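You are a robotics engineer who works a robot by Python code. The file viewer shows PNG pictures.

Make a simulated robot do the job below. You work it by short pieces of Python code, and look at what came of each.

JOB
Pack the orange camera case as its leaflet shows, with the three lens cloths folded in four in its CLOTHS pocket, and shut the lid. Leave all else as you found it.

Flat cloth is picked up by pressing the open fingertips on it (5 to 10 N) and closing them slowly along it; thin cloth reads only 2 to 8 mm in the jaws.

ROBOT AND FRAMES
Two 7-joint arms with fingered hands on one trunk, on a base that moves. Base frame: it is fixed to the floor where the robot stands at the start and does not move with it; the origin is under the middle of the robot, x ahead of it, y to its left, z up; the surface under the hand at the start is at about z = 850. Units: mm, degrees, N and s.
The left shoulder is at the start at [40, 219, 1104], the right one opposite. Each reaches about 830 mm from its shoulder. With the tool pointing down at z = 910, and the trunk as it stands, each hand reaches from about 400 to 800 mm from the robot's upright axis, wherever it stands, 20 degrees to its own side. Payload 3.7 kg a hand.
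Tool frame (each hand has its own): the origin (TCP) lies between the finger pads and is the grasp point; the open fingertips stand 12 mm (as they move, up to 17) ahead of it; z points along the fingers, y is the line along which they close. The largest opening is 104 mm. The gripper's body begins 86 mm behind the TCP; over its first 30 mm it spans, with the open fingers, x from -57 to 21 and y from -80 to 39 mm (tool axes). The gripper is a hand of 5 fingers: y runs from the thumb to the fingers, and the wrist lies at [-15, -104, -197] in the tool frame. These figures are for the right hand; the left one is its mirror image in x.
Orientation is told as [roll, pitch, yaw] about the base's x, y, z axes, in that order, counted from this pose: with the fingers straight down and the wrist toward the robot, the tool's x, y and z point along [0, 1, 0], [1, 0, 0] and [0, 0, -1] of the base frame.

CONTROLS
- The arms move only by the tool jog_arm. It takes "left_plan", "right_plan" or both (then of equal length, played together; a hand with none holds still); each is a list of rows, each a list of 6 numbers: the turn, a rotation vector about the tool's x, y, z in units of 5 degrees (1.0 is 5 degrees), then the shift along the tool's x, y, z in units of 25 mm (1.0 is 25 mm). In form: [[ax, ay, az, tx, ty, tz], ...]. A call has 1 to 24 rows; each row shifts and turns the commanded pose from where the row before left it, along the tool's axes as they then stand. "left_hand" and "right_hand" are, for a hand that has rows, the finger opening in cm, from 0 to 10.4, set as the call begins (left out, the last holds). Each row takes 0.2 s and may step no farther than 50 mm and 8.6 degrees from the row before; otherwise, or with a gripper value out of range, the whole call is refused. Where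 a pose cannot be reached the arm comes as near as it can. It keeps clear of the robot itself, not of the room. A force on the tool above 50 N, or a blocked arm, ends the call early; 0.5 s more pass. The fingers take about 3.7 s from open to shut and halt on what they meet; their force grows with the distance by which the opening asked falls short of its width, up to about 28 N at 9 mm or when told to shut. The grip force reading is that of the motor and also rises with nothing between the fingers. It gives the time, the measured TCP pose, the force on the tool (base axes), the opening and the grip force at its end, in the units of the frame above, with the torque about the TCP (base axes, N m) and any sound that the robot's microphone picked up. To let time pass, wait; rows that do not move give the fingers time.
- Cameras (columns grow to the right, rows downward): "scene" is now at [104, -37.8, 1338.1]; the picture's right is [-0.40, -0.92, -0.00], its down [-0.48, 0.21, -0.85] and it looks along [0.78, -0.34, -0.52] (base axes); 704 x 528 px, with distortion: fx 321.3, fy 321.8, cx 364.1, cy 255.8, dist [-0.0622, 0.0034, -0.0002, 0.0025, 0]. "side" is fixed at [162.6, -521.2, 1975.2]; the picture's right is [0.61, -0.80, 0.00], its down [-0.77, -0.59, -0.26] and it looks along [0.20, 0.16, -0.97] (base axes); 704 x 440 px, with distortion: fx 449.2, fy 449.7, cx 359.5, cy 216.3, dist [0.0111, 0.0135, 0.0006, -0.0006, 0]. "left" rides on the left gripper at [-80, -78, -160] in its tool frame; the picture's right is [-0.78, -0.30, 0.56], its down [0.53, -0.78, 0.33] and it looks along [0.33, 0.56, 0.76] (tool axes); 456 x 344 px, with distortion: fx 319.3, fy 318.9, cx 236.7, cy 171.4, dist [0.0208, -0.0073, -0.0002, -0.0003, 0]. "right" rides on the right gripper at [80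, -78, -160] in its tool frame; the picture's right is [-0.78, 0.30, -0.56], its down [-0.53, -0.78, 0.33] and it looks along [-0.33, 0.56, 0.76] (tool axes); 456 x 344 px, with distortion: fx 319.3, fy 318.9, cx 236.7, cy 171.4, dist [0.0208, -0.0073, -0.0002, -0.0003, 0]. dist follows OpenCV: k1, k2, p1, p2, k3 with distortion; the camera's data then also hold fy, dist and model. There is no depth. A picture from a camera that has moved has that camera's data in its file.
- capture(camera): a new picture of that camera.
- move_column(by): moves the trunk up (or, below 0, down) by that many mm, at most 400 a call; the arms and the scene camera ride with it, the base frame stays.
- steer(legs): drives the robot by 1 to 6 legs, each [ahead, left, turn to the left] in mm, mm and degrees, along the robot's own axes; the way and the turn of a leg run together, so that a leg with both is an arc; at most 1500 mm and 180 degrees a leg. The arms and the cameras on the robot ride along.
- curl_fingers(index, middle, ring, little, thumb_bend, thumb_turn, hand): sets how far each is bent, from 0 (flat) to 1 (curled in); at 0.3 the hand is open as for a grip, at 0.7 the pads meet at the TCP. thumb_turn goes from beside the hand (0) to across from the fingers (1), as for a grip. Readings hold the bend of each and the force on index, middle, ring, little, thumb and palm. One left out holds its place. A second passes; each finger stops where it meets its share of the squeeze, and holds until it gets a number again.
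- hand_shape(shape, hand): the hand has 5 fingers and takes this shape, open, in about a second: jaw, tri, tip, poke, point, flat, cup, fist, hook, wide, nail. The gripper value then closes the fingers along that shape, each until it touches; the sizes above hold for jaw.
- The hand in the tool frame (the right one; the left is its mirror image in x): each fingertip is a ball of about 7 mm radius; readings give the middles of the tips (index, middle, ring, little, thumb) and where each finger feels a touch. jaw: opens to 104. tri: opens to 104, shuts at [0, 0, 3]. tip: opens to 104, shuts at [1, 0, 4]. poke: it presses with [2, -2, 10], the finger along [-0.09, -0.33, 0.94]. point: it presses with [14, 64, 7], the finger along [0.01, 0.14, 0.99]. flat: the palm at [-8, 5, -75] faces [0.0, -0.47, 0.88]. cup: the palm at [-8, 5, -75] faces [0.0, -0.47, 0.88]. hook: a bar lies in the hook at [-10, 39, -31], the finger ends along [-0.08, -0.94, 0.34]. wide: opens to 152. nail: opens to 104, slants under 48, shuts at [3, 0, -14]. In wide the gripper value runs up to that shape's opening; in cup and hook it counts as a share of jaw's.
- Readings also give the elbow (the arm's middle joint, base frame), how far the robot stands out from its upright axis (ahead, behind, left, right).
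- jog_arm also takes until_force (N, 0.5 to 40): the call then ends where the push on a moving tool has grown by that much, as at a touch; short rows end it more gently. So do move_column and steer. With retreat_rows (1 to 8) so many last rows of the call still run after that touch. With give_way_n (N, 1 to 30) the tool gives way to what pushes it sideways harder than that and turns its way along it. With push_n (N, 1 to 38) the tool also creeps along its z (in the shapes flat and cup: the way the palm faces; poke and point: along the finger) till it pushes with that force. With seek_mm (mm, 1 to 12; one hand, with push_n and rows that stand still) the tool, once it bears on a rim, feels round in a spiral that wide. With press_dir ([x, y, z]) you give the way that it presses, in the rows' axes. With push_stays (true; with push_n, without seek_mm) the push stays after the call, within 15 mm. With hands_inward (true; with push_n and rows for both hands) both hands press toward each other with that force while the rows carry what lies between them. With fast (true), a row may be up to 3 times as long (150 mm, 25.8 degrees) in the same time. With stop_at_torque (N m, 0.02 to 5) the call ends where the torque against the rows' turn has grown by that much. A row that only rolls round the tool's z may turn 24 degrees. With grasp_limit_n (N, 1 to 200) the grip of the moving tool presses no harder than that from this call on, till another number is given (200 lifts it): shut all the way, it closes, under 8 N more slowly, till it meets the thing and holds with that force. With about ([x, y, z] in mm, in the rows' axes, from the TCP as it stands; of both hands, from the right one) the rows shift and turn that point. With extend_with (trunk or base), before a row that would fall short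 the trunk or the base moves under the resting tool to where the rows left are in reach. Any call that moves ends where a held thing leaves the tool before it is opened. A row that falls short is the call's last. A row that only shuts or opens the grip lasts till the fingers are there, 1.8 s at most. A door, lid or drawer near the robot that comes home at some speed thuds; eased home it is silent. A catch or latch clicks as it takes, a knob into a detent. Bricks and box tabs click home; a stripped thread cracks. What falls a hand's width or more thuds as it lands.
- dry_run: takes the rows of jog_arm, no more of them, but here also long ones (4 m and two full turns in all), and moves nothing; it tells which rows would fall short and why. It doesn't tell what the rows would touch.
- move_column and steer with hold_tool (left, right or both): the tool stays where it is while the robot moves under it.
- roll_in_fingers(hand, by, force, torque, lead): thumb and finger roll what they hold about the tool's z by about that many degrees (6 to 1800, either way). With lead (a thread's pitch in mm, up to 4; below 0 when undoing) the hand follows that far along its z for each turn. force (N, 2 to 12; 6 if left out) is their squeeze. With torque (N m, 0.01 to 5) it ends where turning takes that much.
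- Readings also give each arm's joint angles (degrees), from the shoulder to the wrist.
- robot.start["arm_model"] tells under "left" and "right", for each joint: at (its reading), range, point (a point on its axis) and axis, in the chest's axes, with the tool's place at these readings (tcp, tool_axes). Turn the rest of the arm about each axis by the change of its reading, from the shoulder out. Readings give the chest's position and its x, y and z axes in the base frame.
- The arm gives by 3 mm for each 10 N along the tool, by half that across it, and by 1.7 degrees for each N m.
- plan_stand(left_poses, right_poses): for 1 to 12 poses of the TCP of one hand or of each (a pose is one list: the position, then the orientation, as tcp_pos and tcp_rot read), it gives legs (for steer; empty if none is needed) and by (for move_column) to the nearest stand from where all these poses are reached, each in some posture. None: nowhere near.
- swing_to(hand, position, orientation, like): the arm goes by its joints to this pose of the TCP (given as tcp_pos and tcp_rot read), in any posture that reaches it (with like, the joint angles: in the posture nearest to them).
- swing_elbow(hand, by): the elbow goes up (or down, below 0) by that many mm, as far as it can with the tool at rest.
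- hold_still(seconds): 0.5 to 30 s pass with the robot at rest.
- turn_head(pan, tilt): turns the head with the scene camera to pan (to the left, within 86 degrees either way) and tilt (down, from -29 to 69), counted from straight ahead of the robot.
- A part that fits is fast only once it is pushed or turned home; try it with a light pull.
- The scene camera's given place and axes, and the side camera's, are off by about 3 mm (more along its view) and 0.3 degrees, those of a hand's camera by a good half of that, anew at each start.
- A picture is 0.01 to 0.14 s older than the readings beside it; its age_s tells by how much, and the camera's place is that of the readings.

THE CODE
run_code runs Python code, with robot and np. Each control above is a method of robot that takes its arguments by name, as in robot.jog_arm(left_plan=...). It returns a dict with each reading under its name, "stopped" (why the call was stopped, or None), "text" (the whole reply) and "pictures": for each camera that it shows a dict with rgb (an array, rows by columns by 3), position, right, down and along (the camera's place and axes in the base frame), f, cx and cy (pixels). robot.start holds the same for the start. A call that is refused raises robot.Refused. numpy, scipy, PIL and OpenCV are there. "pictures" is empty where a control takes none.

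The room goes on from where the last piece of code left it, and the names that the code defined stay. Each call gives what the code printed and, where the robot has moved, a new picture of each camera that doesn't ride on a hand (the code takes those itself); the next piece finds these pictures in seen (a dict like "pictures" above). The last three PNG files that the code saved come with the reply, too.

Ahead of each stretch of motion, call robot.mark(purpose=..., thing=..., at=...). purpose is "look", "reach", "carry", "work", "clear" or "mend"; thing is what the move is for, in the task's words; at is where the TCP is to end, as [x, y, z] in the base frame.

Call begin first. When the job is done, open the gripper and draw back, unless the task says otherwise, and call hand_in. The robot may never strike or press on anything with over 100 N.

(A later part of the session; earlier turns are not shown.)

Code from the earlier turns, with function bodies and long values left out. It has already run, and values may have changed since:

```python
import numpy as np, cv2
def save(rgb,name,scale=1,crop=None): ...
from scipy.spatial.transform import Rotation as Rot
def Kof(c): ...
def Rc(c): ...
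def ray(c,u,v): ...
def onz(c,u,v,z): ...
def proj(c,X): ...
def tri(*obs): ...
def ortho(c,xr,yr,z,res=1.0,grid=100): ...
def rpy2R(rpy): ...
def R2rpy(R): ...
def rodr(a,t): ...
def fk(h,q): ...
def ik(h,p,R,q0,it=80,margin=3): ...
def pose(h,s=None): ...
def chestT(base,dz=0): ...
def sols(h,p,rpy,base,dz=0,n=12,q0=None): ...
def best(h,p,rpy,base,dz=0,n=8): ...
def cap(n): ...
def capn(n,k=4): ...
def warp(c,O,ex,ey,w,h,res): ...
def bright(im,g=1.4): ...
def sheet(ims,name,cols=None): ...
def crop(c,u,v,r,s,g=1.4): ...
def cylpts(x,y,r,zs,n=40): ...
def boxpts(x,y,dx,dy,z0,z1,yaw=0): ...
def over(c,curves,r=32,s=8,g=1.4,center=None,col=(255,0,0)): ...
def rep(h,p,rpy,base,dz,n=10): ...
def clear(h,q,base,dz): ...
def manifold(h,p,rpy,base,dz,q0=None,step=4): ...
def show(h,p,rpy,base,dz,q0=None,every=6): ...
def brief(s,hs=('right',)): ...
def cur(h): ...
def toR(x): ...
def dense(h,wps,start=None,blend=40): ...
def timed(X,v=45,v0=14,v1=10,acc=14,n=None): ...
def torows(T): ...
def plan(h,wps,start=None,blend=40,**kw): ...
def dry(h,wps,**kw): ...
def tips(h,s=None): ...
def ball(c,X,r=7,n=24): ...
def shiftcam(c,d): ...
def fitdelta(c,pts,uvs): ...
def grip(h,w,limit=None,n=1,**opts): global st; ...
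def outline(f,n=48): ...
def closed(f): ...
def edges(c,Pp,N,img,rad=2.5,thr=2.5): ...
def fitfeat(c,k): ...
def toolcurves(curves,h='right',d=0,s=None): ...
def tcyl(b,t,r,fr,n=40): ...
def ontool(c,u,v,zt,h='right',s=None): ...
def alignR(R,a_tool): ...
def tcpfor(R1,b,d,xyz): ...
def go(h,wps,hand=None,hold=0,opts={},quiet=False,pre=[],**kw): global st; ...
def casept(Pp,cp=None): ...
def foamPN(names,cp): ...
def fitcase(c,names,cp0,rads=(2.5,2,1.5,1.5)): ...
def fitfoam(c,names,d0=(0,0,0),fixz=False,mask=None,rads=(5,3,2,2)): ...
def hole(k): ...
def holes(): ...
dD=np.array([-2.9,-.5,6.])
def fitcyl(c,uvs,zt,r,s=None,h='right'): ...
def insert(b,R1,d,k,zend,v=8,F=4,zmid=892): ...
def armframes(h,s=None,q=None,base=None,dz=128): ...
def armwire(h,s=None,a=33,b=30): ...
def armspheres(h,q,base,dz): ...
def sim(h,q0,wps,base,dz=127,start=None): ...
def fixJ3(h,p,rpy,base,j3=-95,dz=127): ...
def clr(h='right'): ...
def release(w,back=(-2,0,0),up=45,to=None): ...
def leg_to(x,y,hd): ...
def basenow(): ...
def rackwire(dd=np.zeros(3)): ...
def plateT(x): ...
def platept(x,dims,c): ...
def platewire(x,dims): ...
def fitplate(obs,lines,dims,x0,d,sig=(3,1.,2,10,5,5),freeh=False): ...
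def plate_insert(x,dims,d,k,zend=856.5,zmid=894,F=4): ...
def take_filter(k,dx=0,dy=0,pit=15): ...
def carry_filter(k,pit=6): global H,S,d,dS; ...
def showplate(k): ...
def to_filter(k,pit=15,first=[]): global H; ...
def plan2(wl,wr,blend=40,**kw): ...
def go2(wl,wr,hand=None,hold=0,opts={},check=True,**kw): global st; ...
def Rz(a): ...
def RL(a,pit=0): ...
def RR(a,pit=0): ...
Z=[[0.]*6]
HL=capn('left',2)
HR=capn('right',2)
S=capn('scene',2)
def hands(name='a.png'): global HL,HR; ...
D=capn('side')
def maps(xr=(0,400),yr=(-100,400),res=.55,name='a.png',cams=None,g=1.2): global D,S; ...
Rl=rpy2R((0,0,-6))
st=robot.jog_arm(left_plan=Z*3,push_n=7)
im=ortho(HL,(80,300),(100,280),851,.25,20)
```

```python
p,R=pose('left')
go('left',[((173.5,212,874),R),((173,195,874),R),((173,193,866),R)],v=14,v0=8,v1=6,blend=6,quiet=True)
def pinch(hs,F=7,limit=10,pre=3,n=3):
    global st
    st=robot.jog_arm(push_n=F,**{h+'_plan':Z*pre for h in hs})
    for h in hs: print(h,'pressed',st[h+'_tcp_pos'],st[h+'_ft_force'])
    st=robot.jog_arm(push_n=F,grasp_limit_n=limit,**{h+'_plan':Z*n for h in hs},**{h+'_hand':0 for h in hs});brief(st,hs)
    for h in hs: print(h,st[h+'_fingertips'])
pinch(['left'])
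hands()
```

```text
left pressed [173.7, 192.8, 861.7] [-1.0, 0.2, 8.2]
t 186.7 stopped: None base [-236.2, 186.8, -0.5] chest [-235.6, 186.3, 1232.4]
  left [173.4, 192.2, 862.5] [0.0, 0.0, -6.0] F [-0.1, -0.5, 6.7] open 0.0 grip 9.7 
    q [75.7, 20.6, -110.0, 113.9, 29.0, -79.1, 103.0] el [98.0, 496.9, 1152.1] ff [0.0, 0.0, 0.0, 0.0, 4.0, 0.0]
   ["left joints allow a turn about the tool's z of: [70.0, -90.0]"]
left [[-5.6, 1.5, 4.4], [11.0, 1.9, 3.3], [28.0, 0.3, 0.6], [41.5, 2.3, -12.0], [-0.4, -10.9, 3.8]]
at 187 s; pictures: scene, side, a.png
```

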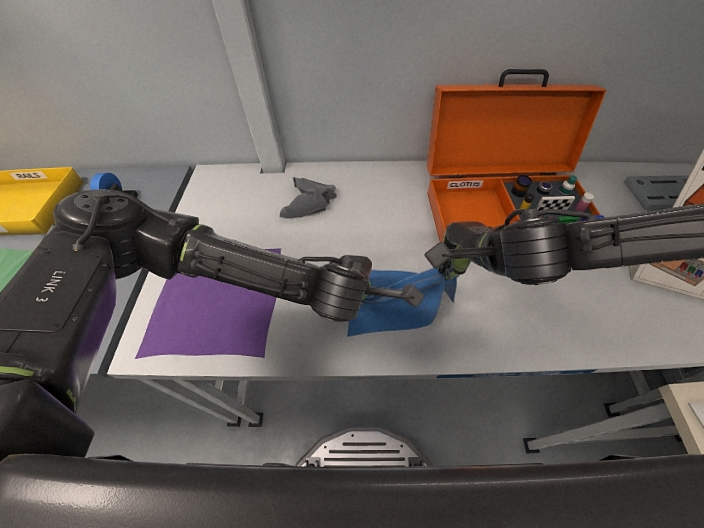

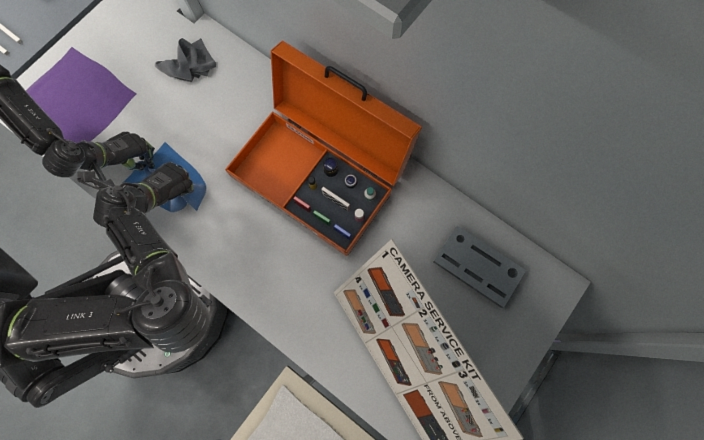

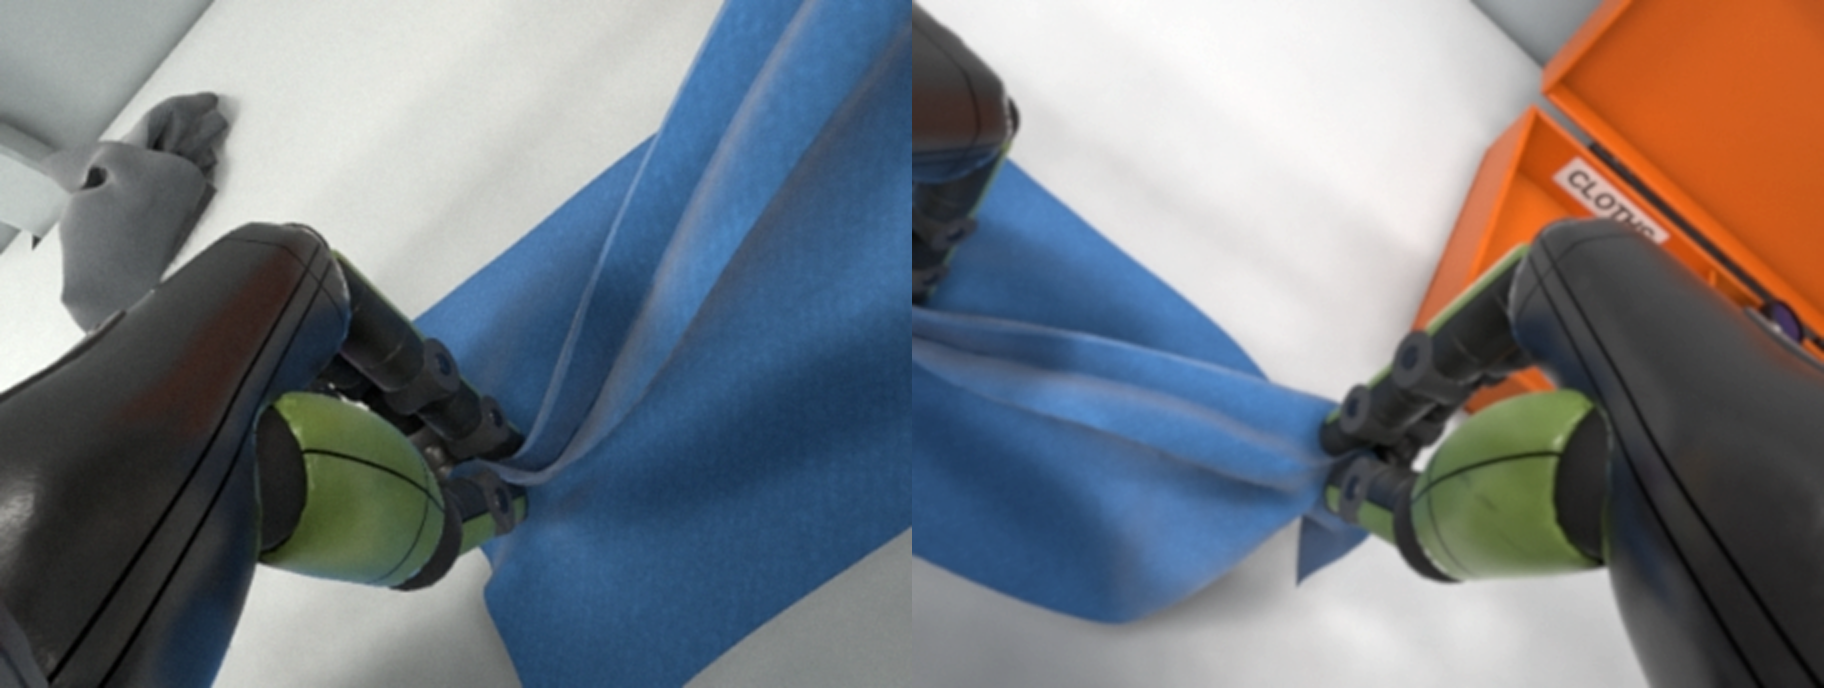

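```python
robot.mark(purpose='work',thing='blue cloth',at=[200,70,1000])
go2([((178,215,905),None),((205,266,1000),None)],[((172,38,965),None),((200,71,1000),None)],v=20,v0=6,v1=10,acc=4,blend=20)
print(st['left_fingertips'],st['right_fingertips'])
hands();S=capn('scene',2);sheet([crop(S,365,270,110,5)],'b.png')
```

```text
t 189.6 stopped: None base [-236.2, 186.9, -0.5] chest [-234.5, 187.0, 1232.2]
  left [204.4, 266.8, 997.0] [0.0, 0.1, -5.9] F [-0.2, -1.5, -0.2] open 0.0 grip 9.8 
    q [92.7, 37.7, -100.9, 125.0, 48.9, -78.3, 89.1] el [70.0, 581.2, 1241.9] ff [0.0, 0.0, 0.0, 0.0, 0.1, 0.0]
  right [199.8, 70.5, 999.6] [3.9, -0.1, 5.0] F [-0.2, 1.1, 0.3] open 0.0 grip 19.5 
    q [106.0, 42.8, -116.1, 127.9, 50.2, -64.0, 93.9] el [34.8, -238.0, 1292.0] ff [0.1, 0.0, 0.1, 0.1, 0.0, 0.0]
   ["left joints allow a turn about the tool's z of: [230.0, -100.0]", "right joints allow a turn about the tool's z of: [130.0, -40.0]"]
   err [array([-0.6,  0.8, -3. ]), array([-0.2, -0.5, -0.4])] 10 rows
[[-6.2, 2.3, 2.7], [11.0, 1.9, 3.3], [28.0, 0.3, 0.6], [41.5, 2.3, -12.0], [-0.4, -10.9, 3.8]] [[10.2, 4.6, 5.2], [-7.8, 2.7, 4.0], [-24.5, -4.0, -65.2], [-37.5, -5.0, -69.6], [1.9, -7.7, 4.4]]
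at 190 s; pictures: scene, side, a.png, b.png
```

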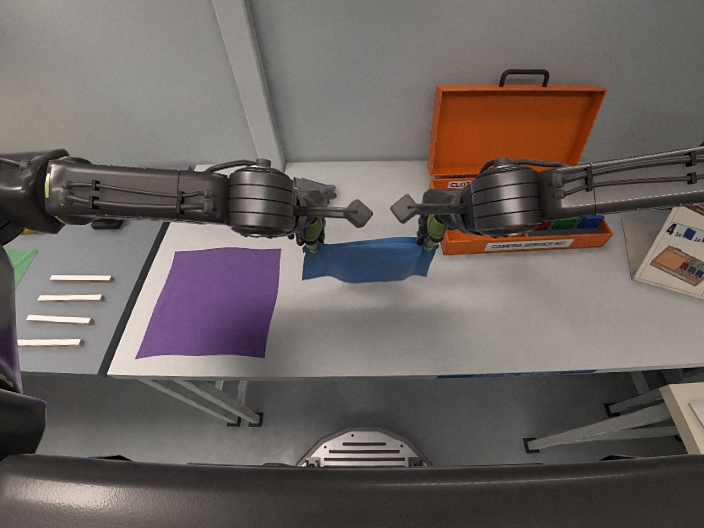

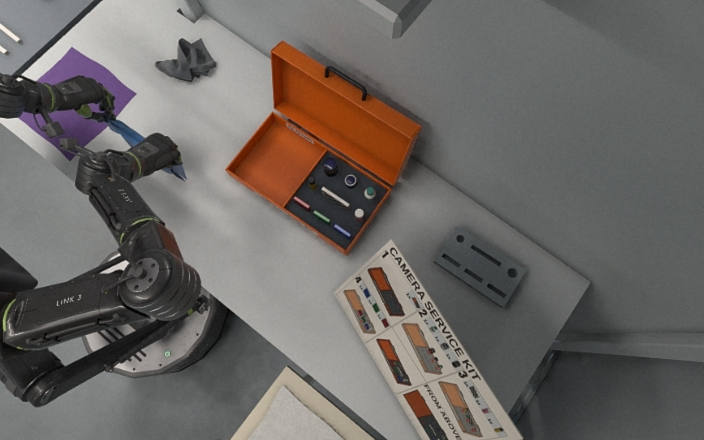

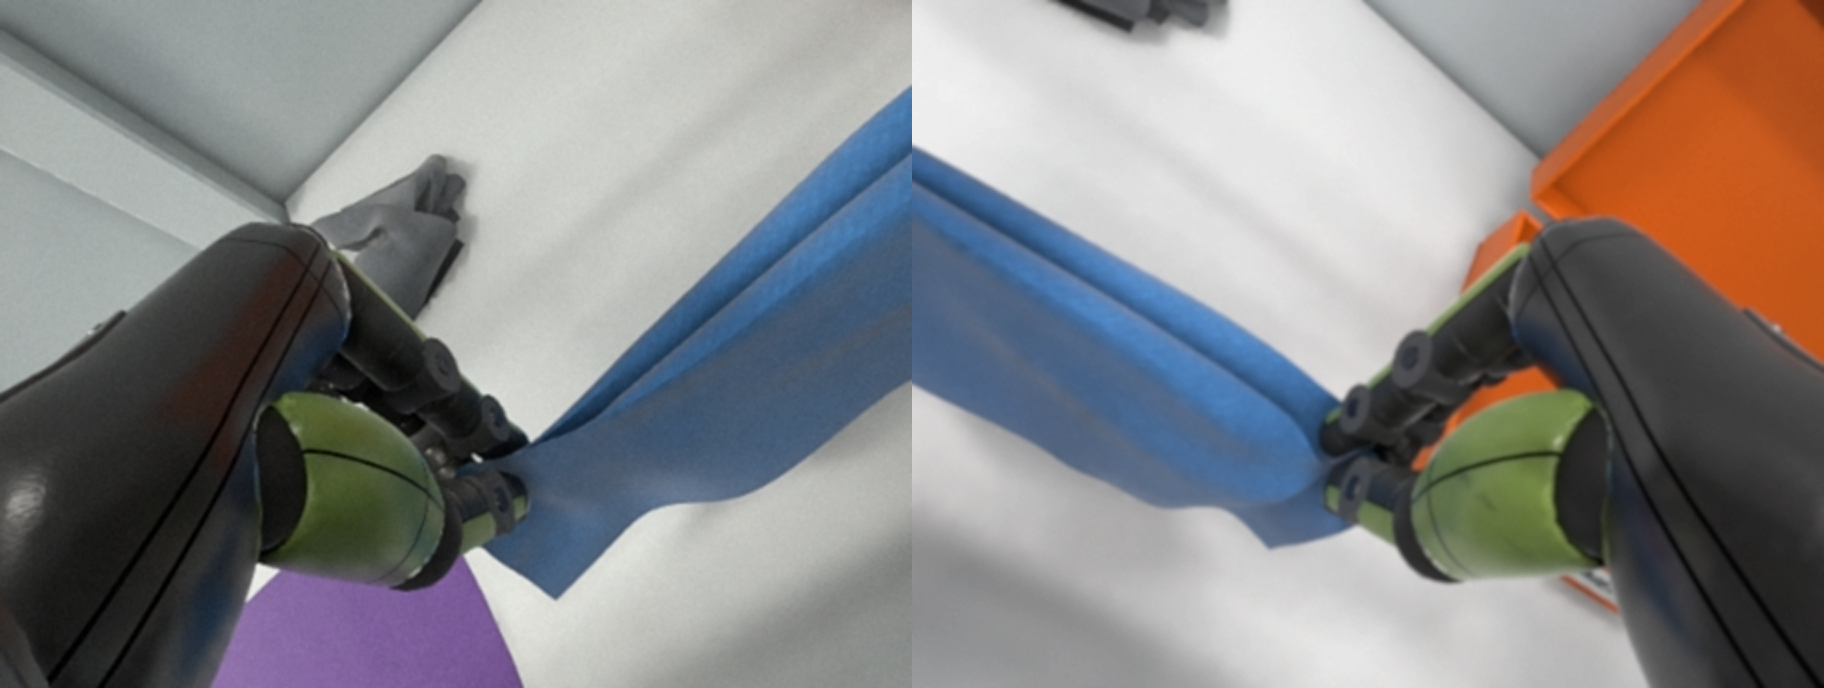

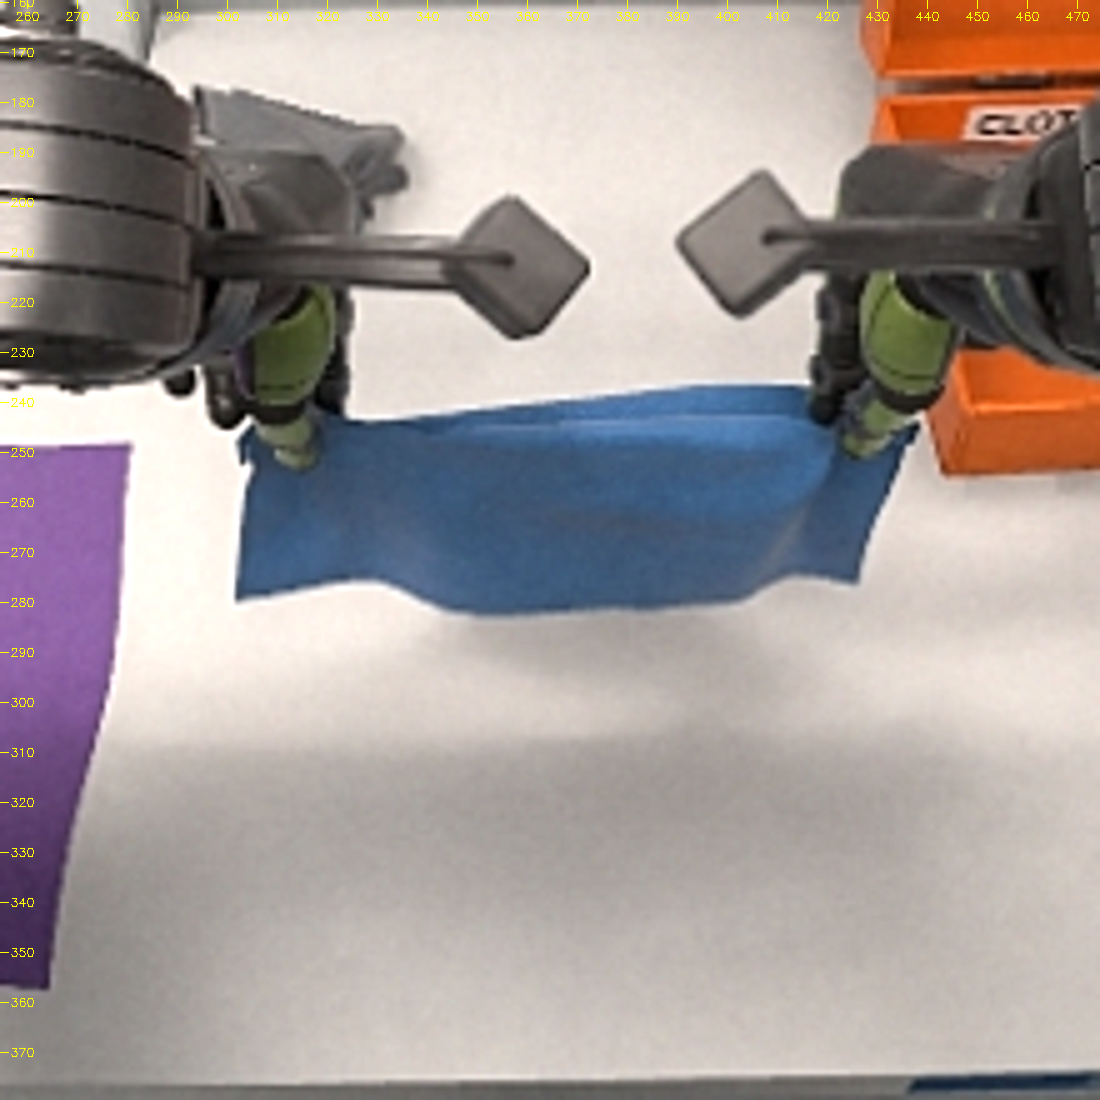

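```python
def pitched(R,a): return Rot.from_euler('y',a,degrees=True).as_matrix()@R
pL,RLc=pose('left');pR,RRc=pose('right')
prof=[(12,955,4),(70,905,14),(125,874,24),(140,870,26)]
robot.mark(purpose='work',thing='blue cloth',at=[340,71,870])
go2([((pL[0]-2+dx,pL[1]-1,z),pitched(RLc,a)) for dx,z,a in prof],[((pR[0]+dx,pR[1],z),pitched(RRc,a)) for dx,z,a in prof],v=22,v0=10,v1=8,acc=6,blend=15)
hands();S=capn('scene',2);sheet([crop(S,365,250,110,5)],'b.png')
```

```text
t 192.6 stopped: None base [-236.2, 186.9, -0.5] chest [-232.8, 186.9, 1233.1]
  left [342.5, 266.1, 869.5] [-3.0, 25.8, -6.8] F [-0.1, -0.5, -0.1] open 0.0 grip 10.5 
    q [79.6, 15.4, -99.4, 56.1, 83.1, -63.6, 39.1] el [110.9, 467.9, 1174.0] ff [0.0, 0.0, 0.0, 0.0, 0.0, 0.0]
  right [339.5, 69.6, 870.1] [6.5, 26.0, 5.5] F [0.3, -0.1, 0.3] open 0.0 grip 20.2 
    q [85.4, 18.6, -112.3, 58.2, 97.0, -55.2, 36.9] el [103.9, -120.1, 1202.1] ff [0.0, 0.0, 0.0, 0.0, 0.0, 0.0]
   ["left joints allow a turn about the tool's z of: [50.0, -50.0]", "right joints allow a turn about the tool's z of: [60.0, -50.0]"]
   err [array([ 0.1,  0.3, -0.5]), array([-0.3, -0.9,  0.1])] 11 rows
at 193 s; pictures: scene, side, a.png, b.png
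```

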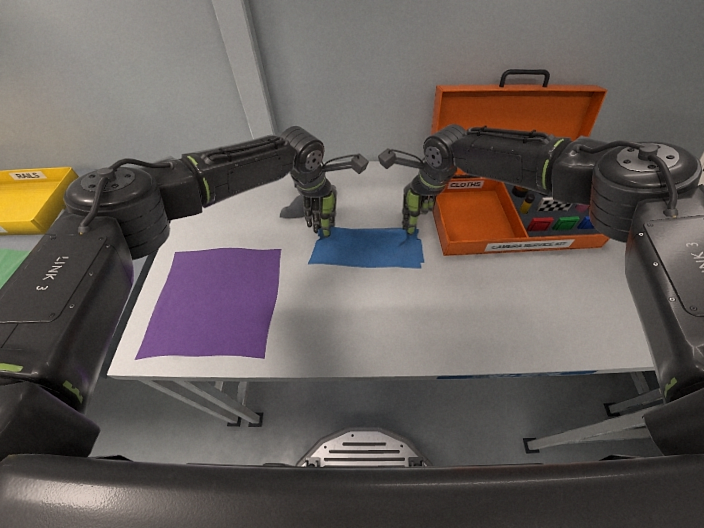

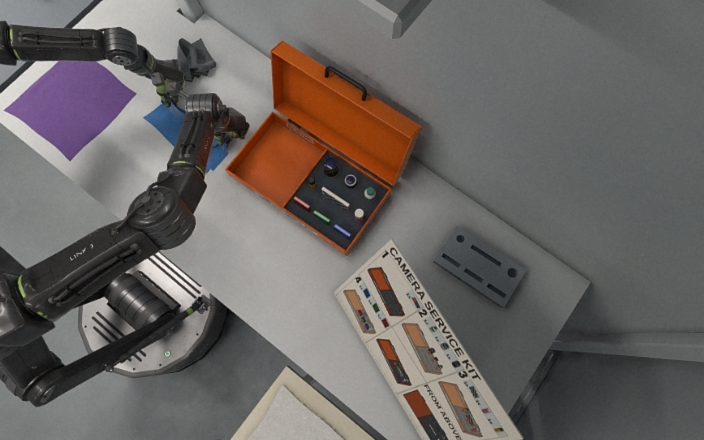

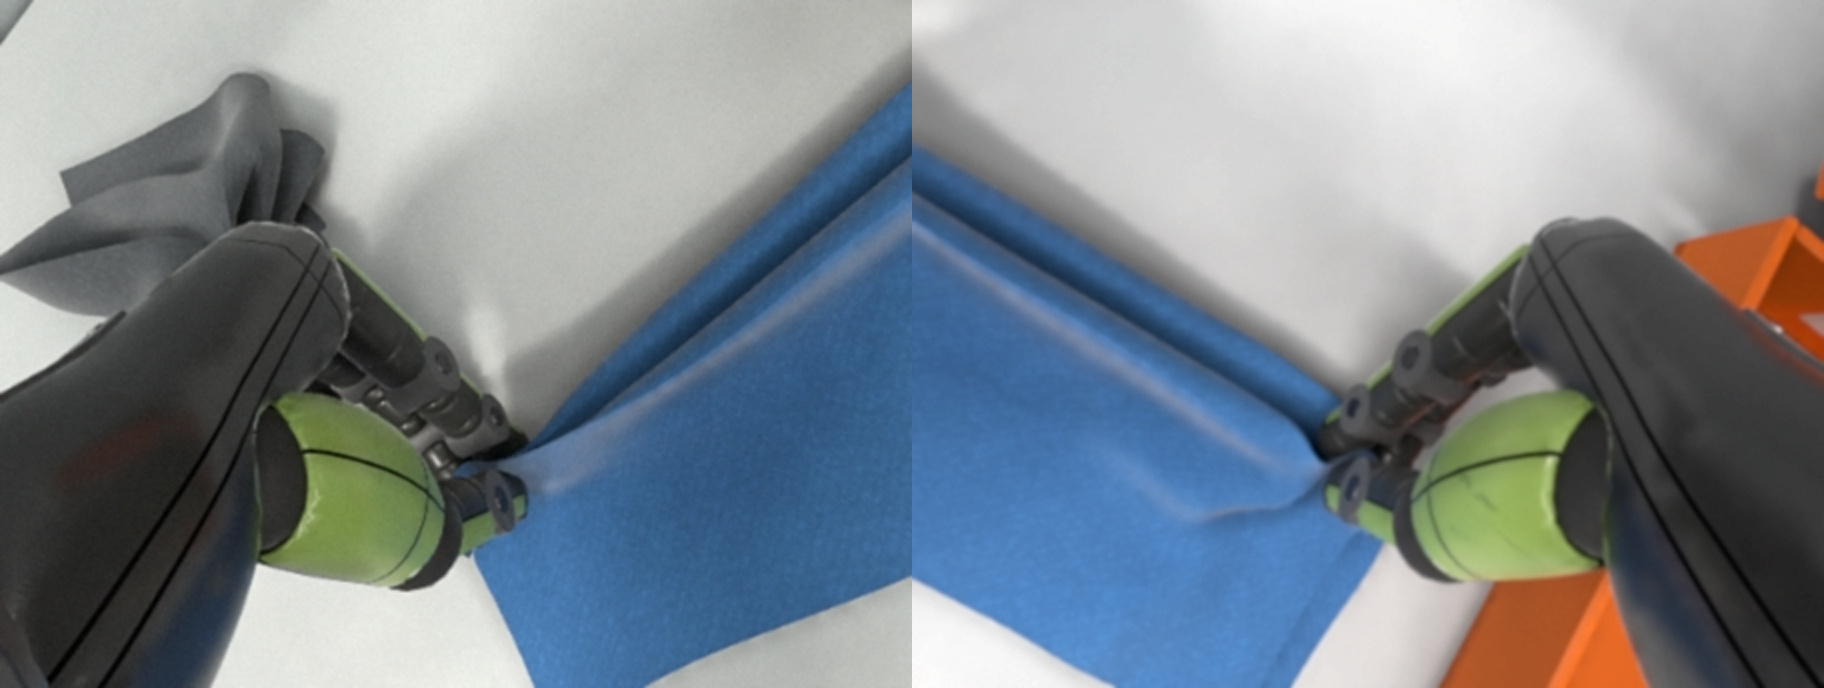

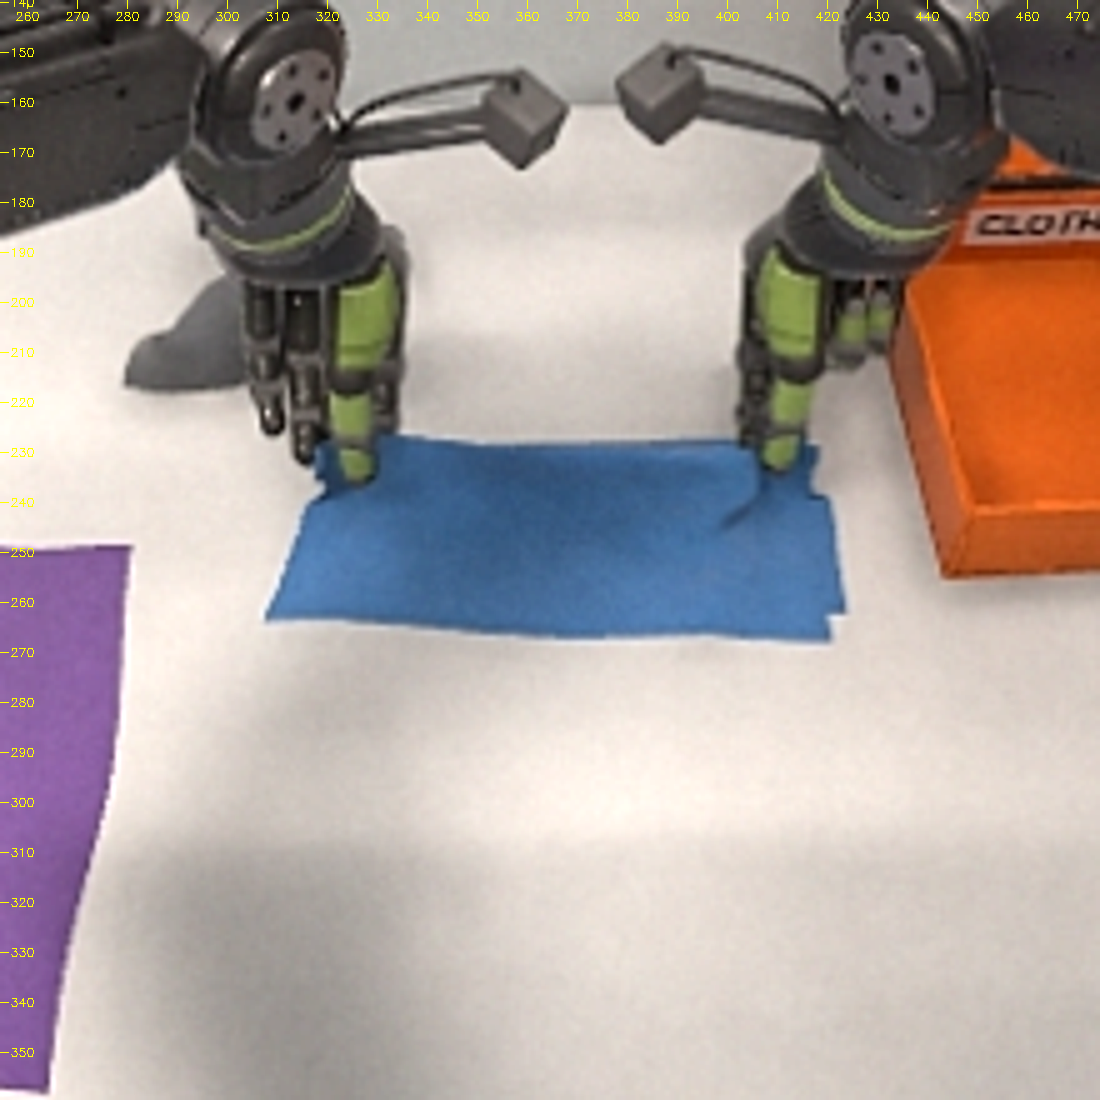

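```python
robot.mark(purpose='clear',thing='blue cloth',at=[350,60,950])
st=robot.jog_arm(left_plan=Z,right_plan=Z,left_hand=2.8,right_hand=2.8)
pL,RLc=pose('left');pR,RRc=pose('right')
go2([(pL+[14,0,22],None),((335,275,950),rpy2R((0,10,-35)))],[(pR+[14,0,22],None),((350,62,950),rpy2R((0,10,35)))],v=30,v0=8,v1=15,acc=8,blend=15)
st=robot.hand_shape(shape='jaw',hand='right')
maps((150,450),(-50,400),.5);hands('b.png')
```

```text
t 196.8 stopped: None base [-236.2, 186.9, -0.5] chest [-233.2, 186.9, 1233.7]
  left [335.1, 274.8, 949.4] [0.0, 10.5, -34.9] F [0.2, -0.4, -0.1] open 28.4 grip 0.0 
    q [85.2, 29.5, -95.5, 80.5, 77.9, -56.4, 20.5] el [91.1, 540.8, 1208.9] ff [0.0, 0.0, 0.0, 0.0, 0.0, 0.0]
  right [349.9, 62.0, 950.0] [-0.1, 9.9, 34.9] F [-0.1, -0.2, 0.5] open 28.8 grip 0.1 
    q [93.4, 29.3, -109.2, 76.4, 90.7, -47.0, 13.3] el [84.0, -174.0, 1244.9] ff [0.0, 0.0, 0.1, 0.0, 0.0, 0.0]
   ["left joints allow a turn about the tool's z of: [70.0, -120.0]", "right joints allow a turn about the tool's z of: [120.0, -60.0]"]
   err [array([ 0.1, -0.2, -0.6]), array([-0.1,  0. ,  0. ])] 10 rows
at 198 s; pictures: scene, side, a.png, b.png
```

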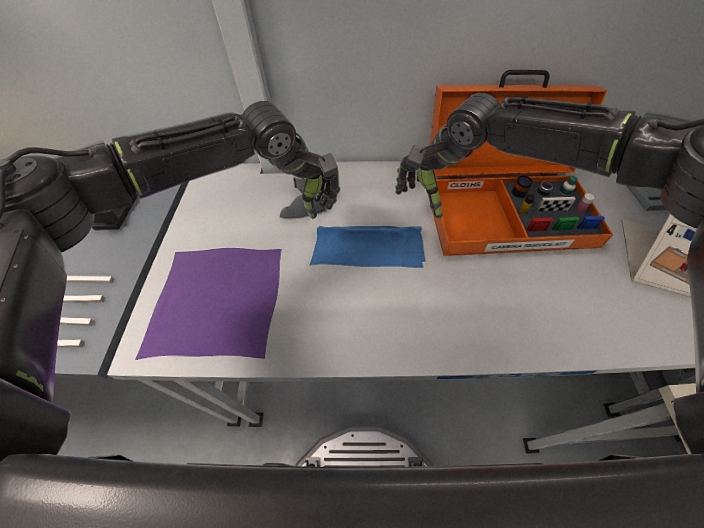

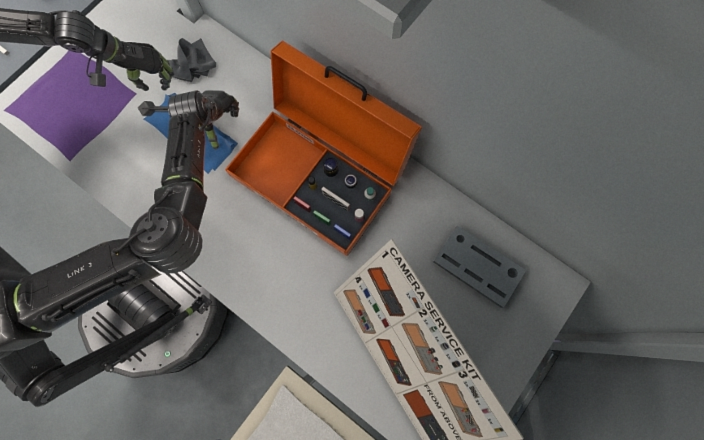

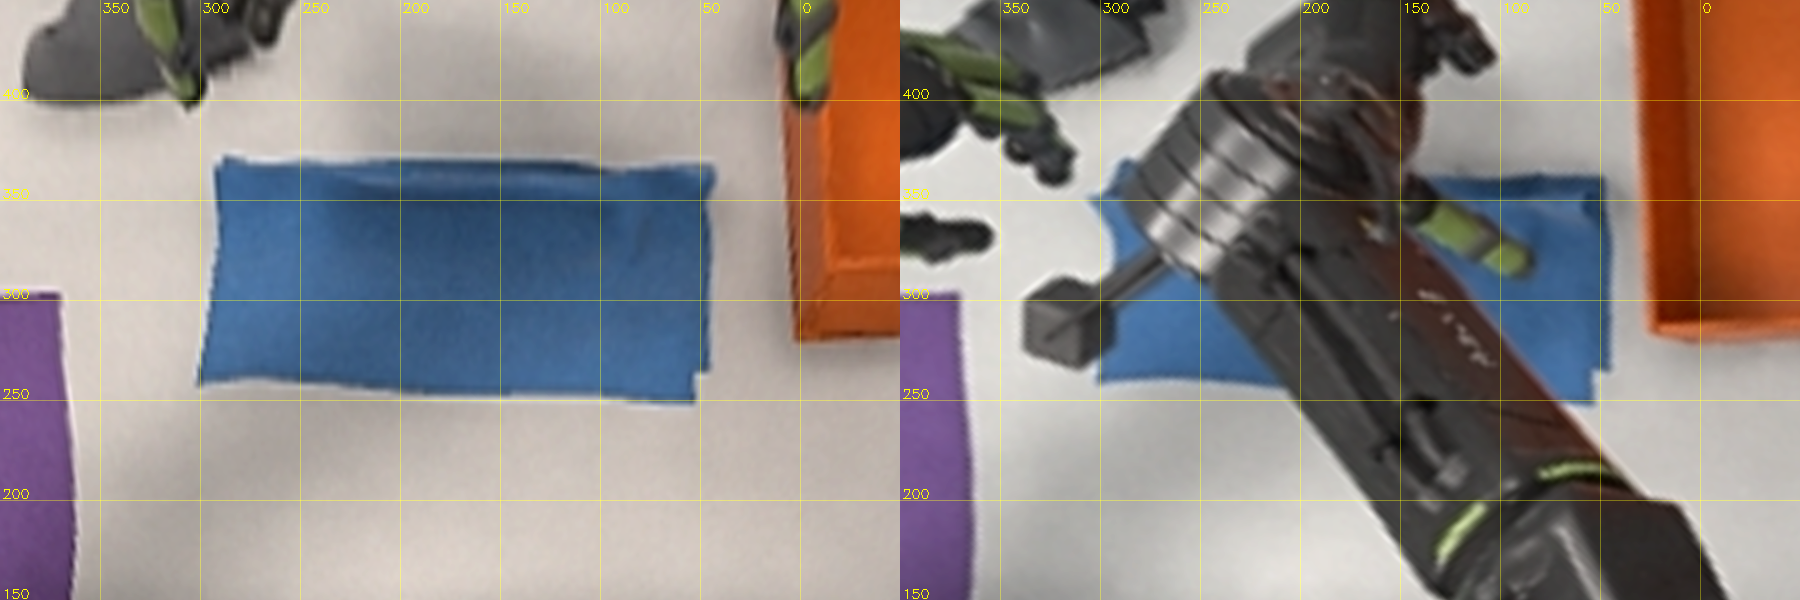

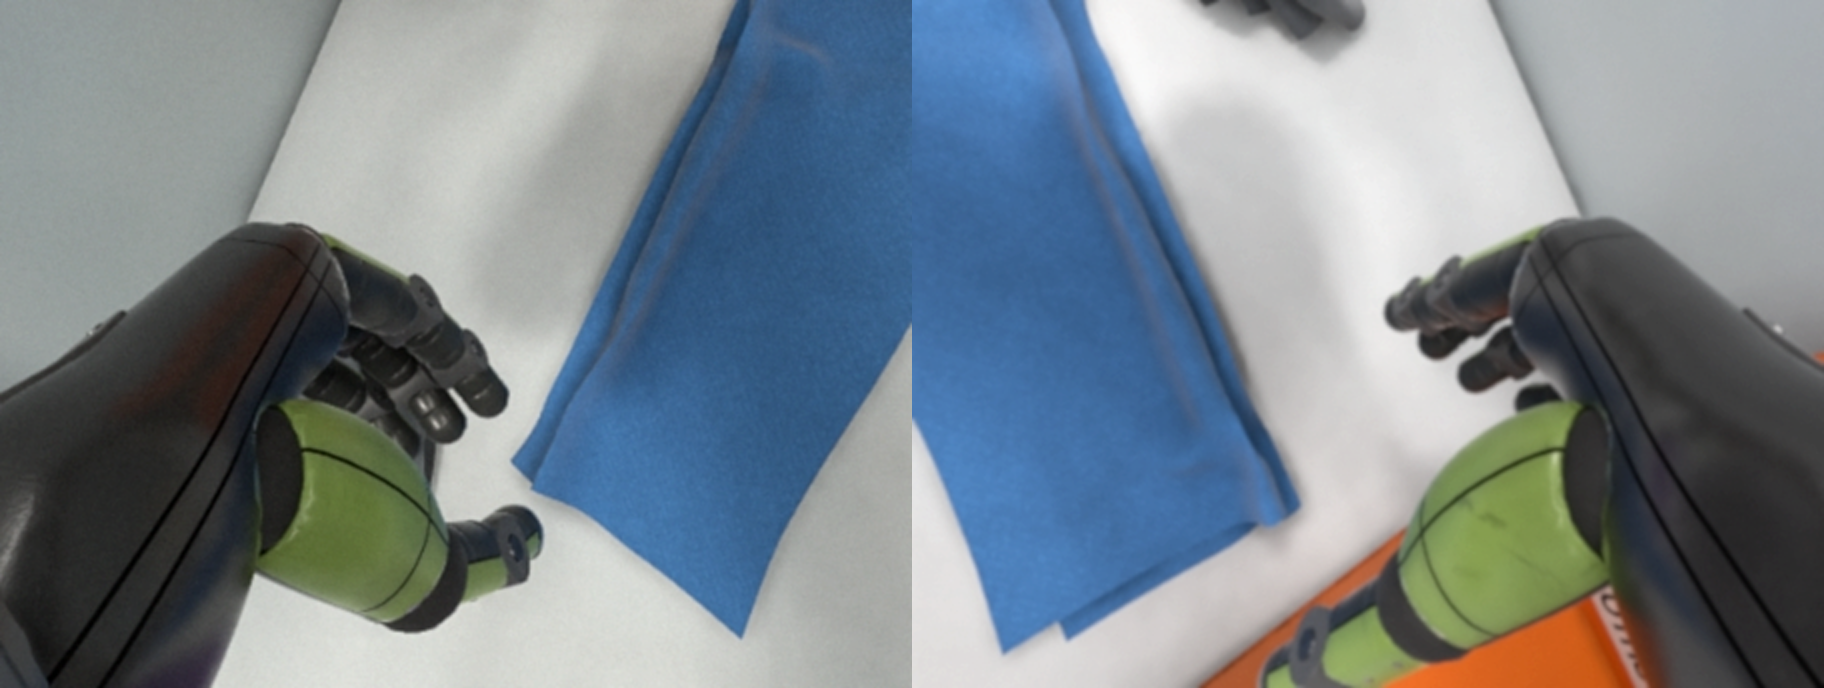

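```python
def Ry(a): return Rot.from_euler('y',a,degrees=True).as_matrix()
def RnearL(a=0,roll=20): return Rz(a)@Ry(-roll)@rpy2R((0,0,-90))
def RfarR(a=0,roll=3): return Rz(a)@Ry(roll)@rpy2R((0,0,90))
print(RnearL()@[0,0,-100],RfarR()@[0,0,-100])
def dry2(wl,wr,**kw):
    T=plan2(wl,wr,**kw);print(len(T['left'])-1,robot.dry_run(left_plan=torows(T['left']),right_plan=torows(T['right']))['text'])
ang=-3.5
pn=np.array([277+2,172.5+1]);pf=np.array([349-3,168.5-2])
for roll in (20,26):
    dry2([((285,240,950),RnearL(10,roll)),((pn[0],pn[1],915),RnearL(ang,roll)),((pn[0],pn[1],862),RnearL(ang,roll))],[((352,110,950),RfarR(-15)),((pf[0],pf[1],915),RfarR(ang)),((pf[0],pf[1],862),RfarR(ang))])
```

```text
[-34.2   0.   94. ] [ 5.2  0.  99.9]
12 every row is in reach
left fingertips at the last pose, as now bent (base frame): [[273.0, 152.0, 856.0], [289.0, 151.0, 863.0], [304.0, 149.0, 872.0], [312.0, 147.0, 889.0], [281.0, 195.0, 860.0]]
right fingertips at the last pose, as now bent (base frame): [[343.0, 224.0, 860.0], [360.0, 223.0, 857.0], [377.0, 219.0, 860.0], [392.0, 211.0, 874.0], [342.0, 108.0, 860.0]]
12 every row is in reach
left fingertips at the last pose, as now bent (base frame): [[273.0, 152.0, 856.0], [289.0, 151.0, 864.0], [303.0, 150.0, 875.0], [309.0, 147.0, 893.0], [282.0, 195.0, 860.0]]
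right fingertips at the last pose, as now bent (base frame): [[343.0, 224.0, 860.0], [360.0, 223.0, 857.0], [377.0, 219.0, 860.0], [392.0, 211.0, 874.0], [342.0, 108.0, 860.0]]
at 198 s; pictures: scene, side
```

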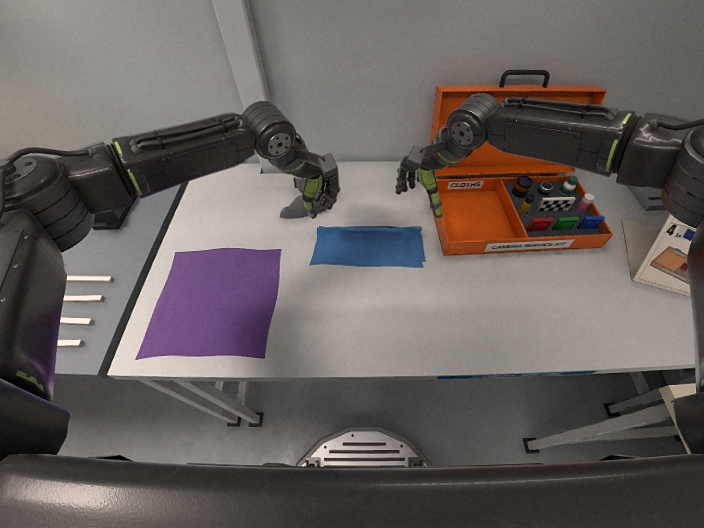

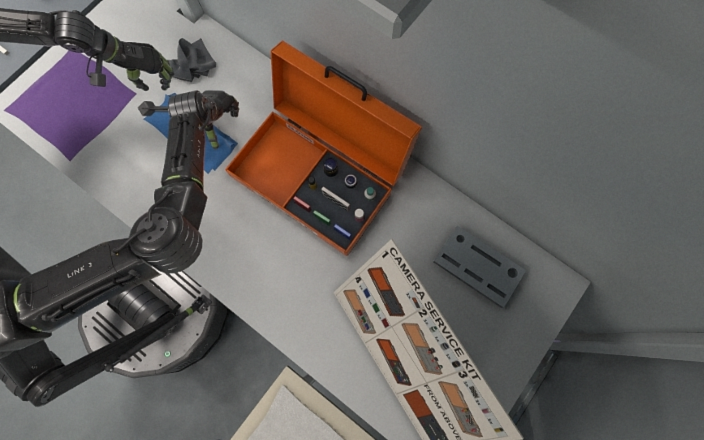

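```python
print(pose('left'),pose('right'))
```

```text
(array([335.1, 274.7, 949.3]), array([[ 0.6,  0.8, -0.1],
       [ 0.8, -0.6,  0.1],
       [ 0. , -0.2, -1. ]])) (array([349.9,  62. , 949.9]), array([[-0.6,  0.8, -0.1],
       [ 0.8,  0.6, -0.1],
       [-0. , -0.2, -1. ]]))
at 198 s; pictures: none, as the robot has not moved
```

```python
maps((0,620),(-400,660),1.1,'a.png')
sheet([bright(S['rgb'],1.2),bright(D['rgb'],1.2)],'b.png')
hands('c.png')
```

```text
at 198 s; pictures: a.png, b.png, c.png
```

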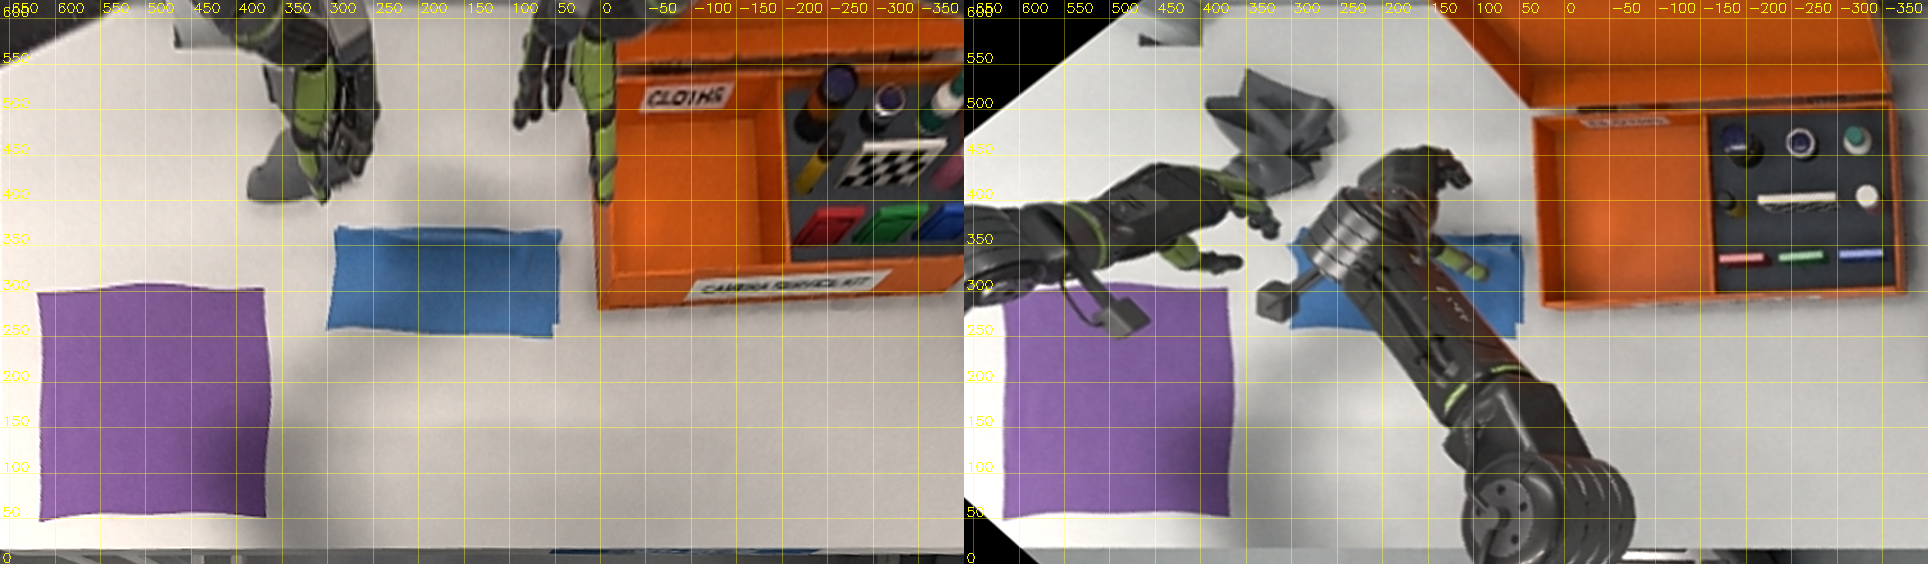

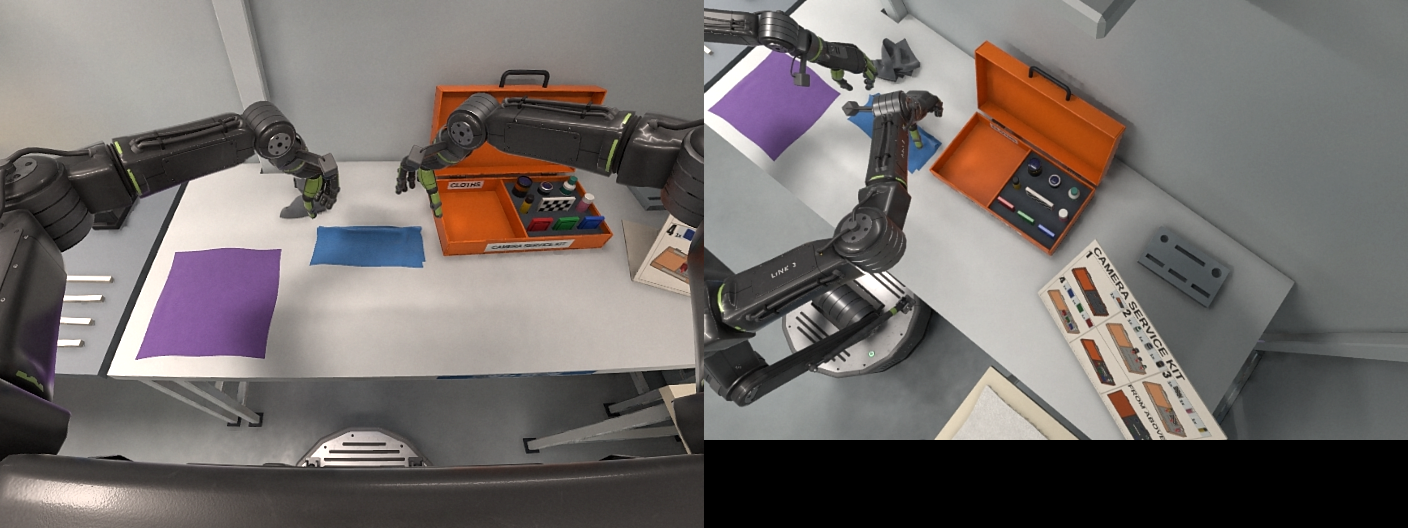

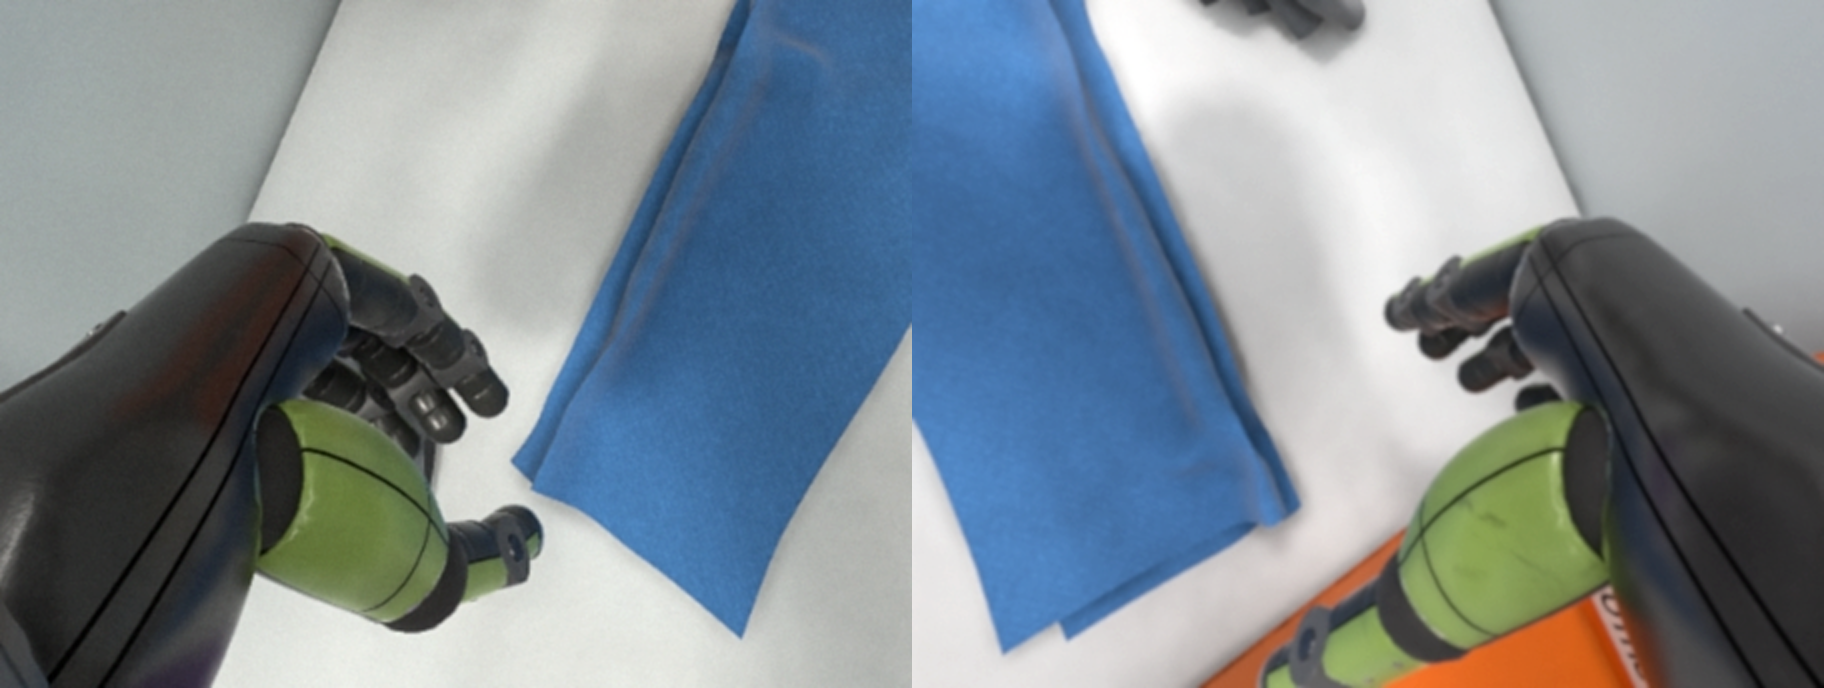

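```python
ang=-3.5; pn=[279,173.5]; pf=[346,166.5]
robot.mark(purpose='reach',thing='blue lens cloth',at=[pn[0],pn[1],866])
wl=[((285,240,950),RnearL(10,20)),((pn[0],pn[1],915),RnearL(ang,20)),((pn[0],pn[1],885),RnearL(ang,20))]
wr=[((352,110,950),RfarR(-15)),((pf[0],pf[1],915),RfarR(ang)),((pf[0],pf[1],885),RfarR(ang))]
go2(wl,wr,hand=(3.6,3.6))
print(tips('left'));print(tips('right'))
hands('a.png');maps((200,450),(0,350),.45,'b.png')
```

```text
t 201.1 stopped: None base [-236.2, 186.9, -0.5] chest [-233.1, 187.4, 1231.8]
  left [278.8, 172.8, 885.3] [20.0, 0.0, -93.3] F [0.0, -0.2, 0.0] open 35.6 grip 0.1 
    q [77.1, 26.3, -100.3, 87.8, 83.3, -32.5, -38.3] el [91.1, 525.0, 1162.9] ff [0.1, 0.0, 0.0, 0.0, 0.0, 0.1]
  right [346.1, 167.1, 885.4] [3.0, 0.0, 86.4] F [0.1, -0.1, 0.3] open 36.8 grip 0.0 
    q [74.3, 9.1, -87.3, 39.5, 115.9, -62.6, -67.7] el [104.0, -67.1, 1148.0] ff [0.1, 0.1, 0.1, 0.0, 0.0, 0.0]
   ["left joints allow a turn about the tool's z of: [120.0, 0.0]", "right joints allow a turn about the tool's z of: [40.0, -10.0]"]
   err [array([-0.2, -0.7,  0.3]), array([0.1, 0.6, 0.4])] 11 rows
[[272.5 148.1 879.7]
 [289.5 147.  886.2]
 [303.7 145.1 895.9]
 [312.7 143.1 912. ]
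 [281.3 197.8 882.1]]
[[340.8 192.6 881.7]
 [359.1 190.7 880.2]
 [375.5 191.1 884.4]
 [391.  191.9 895.1]
 [344.6 141.1 883. ]]
at 201 s; pictures: scene, side, a.png, b.png
```

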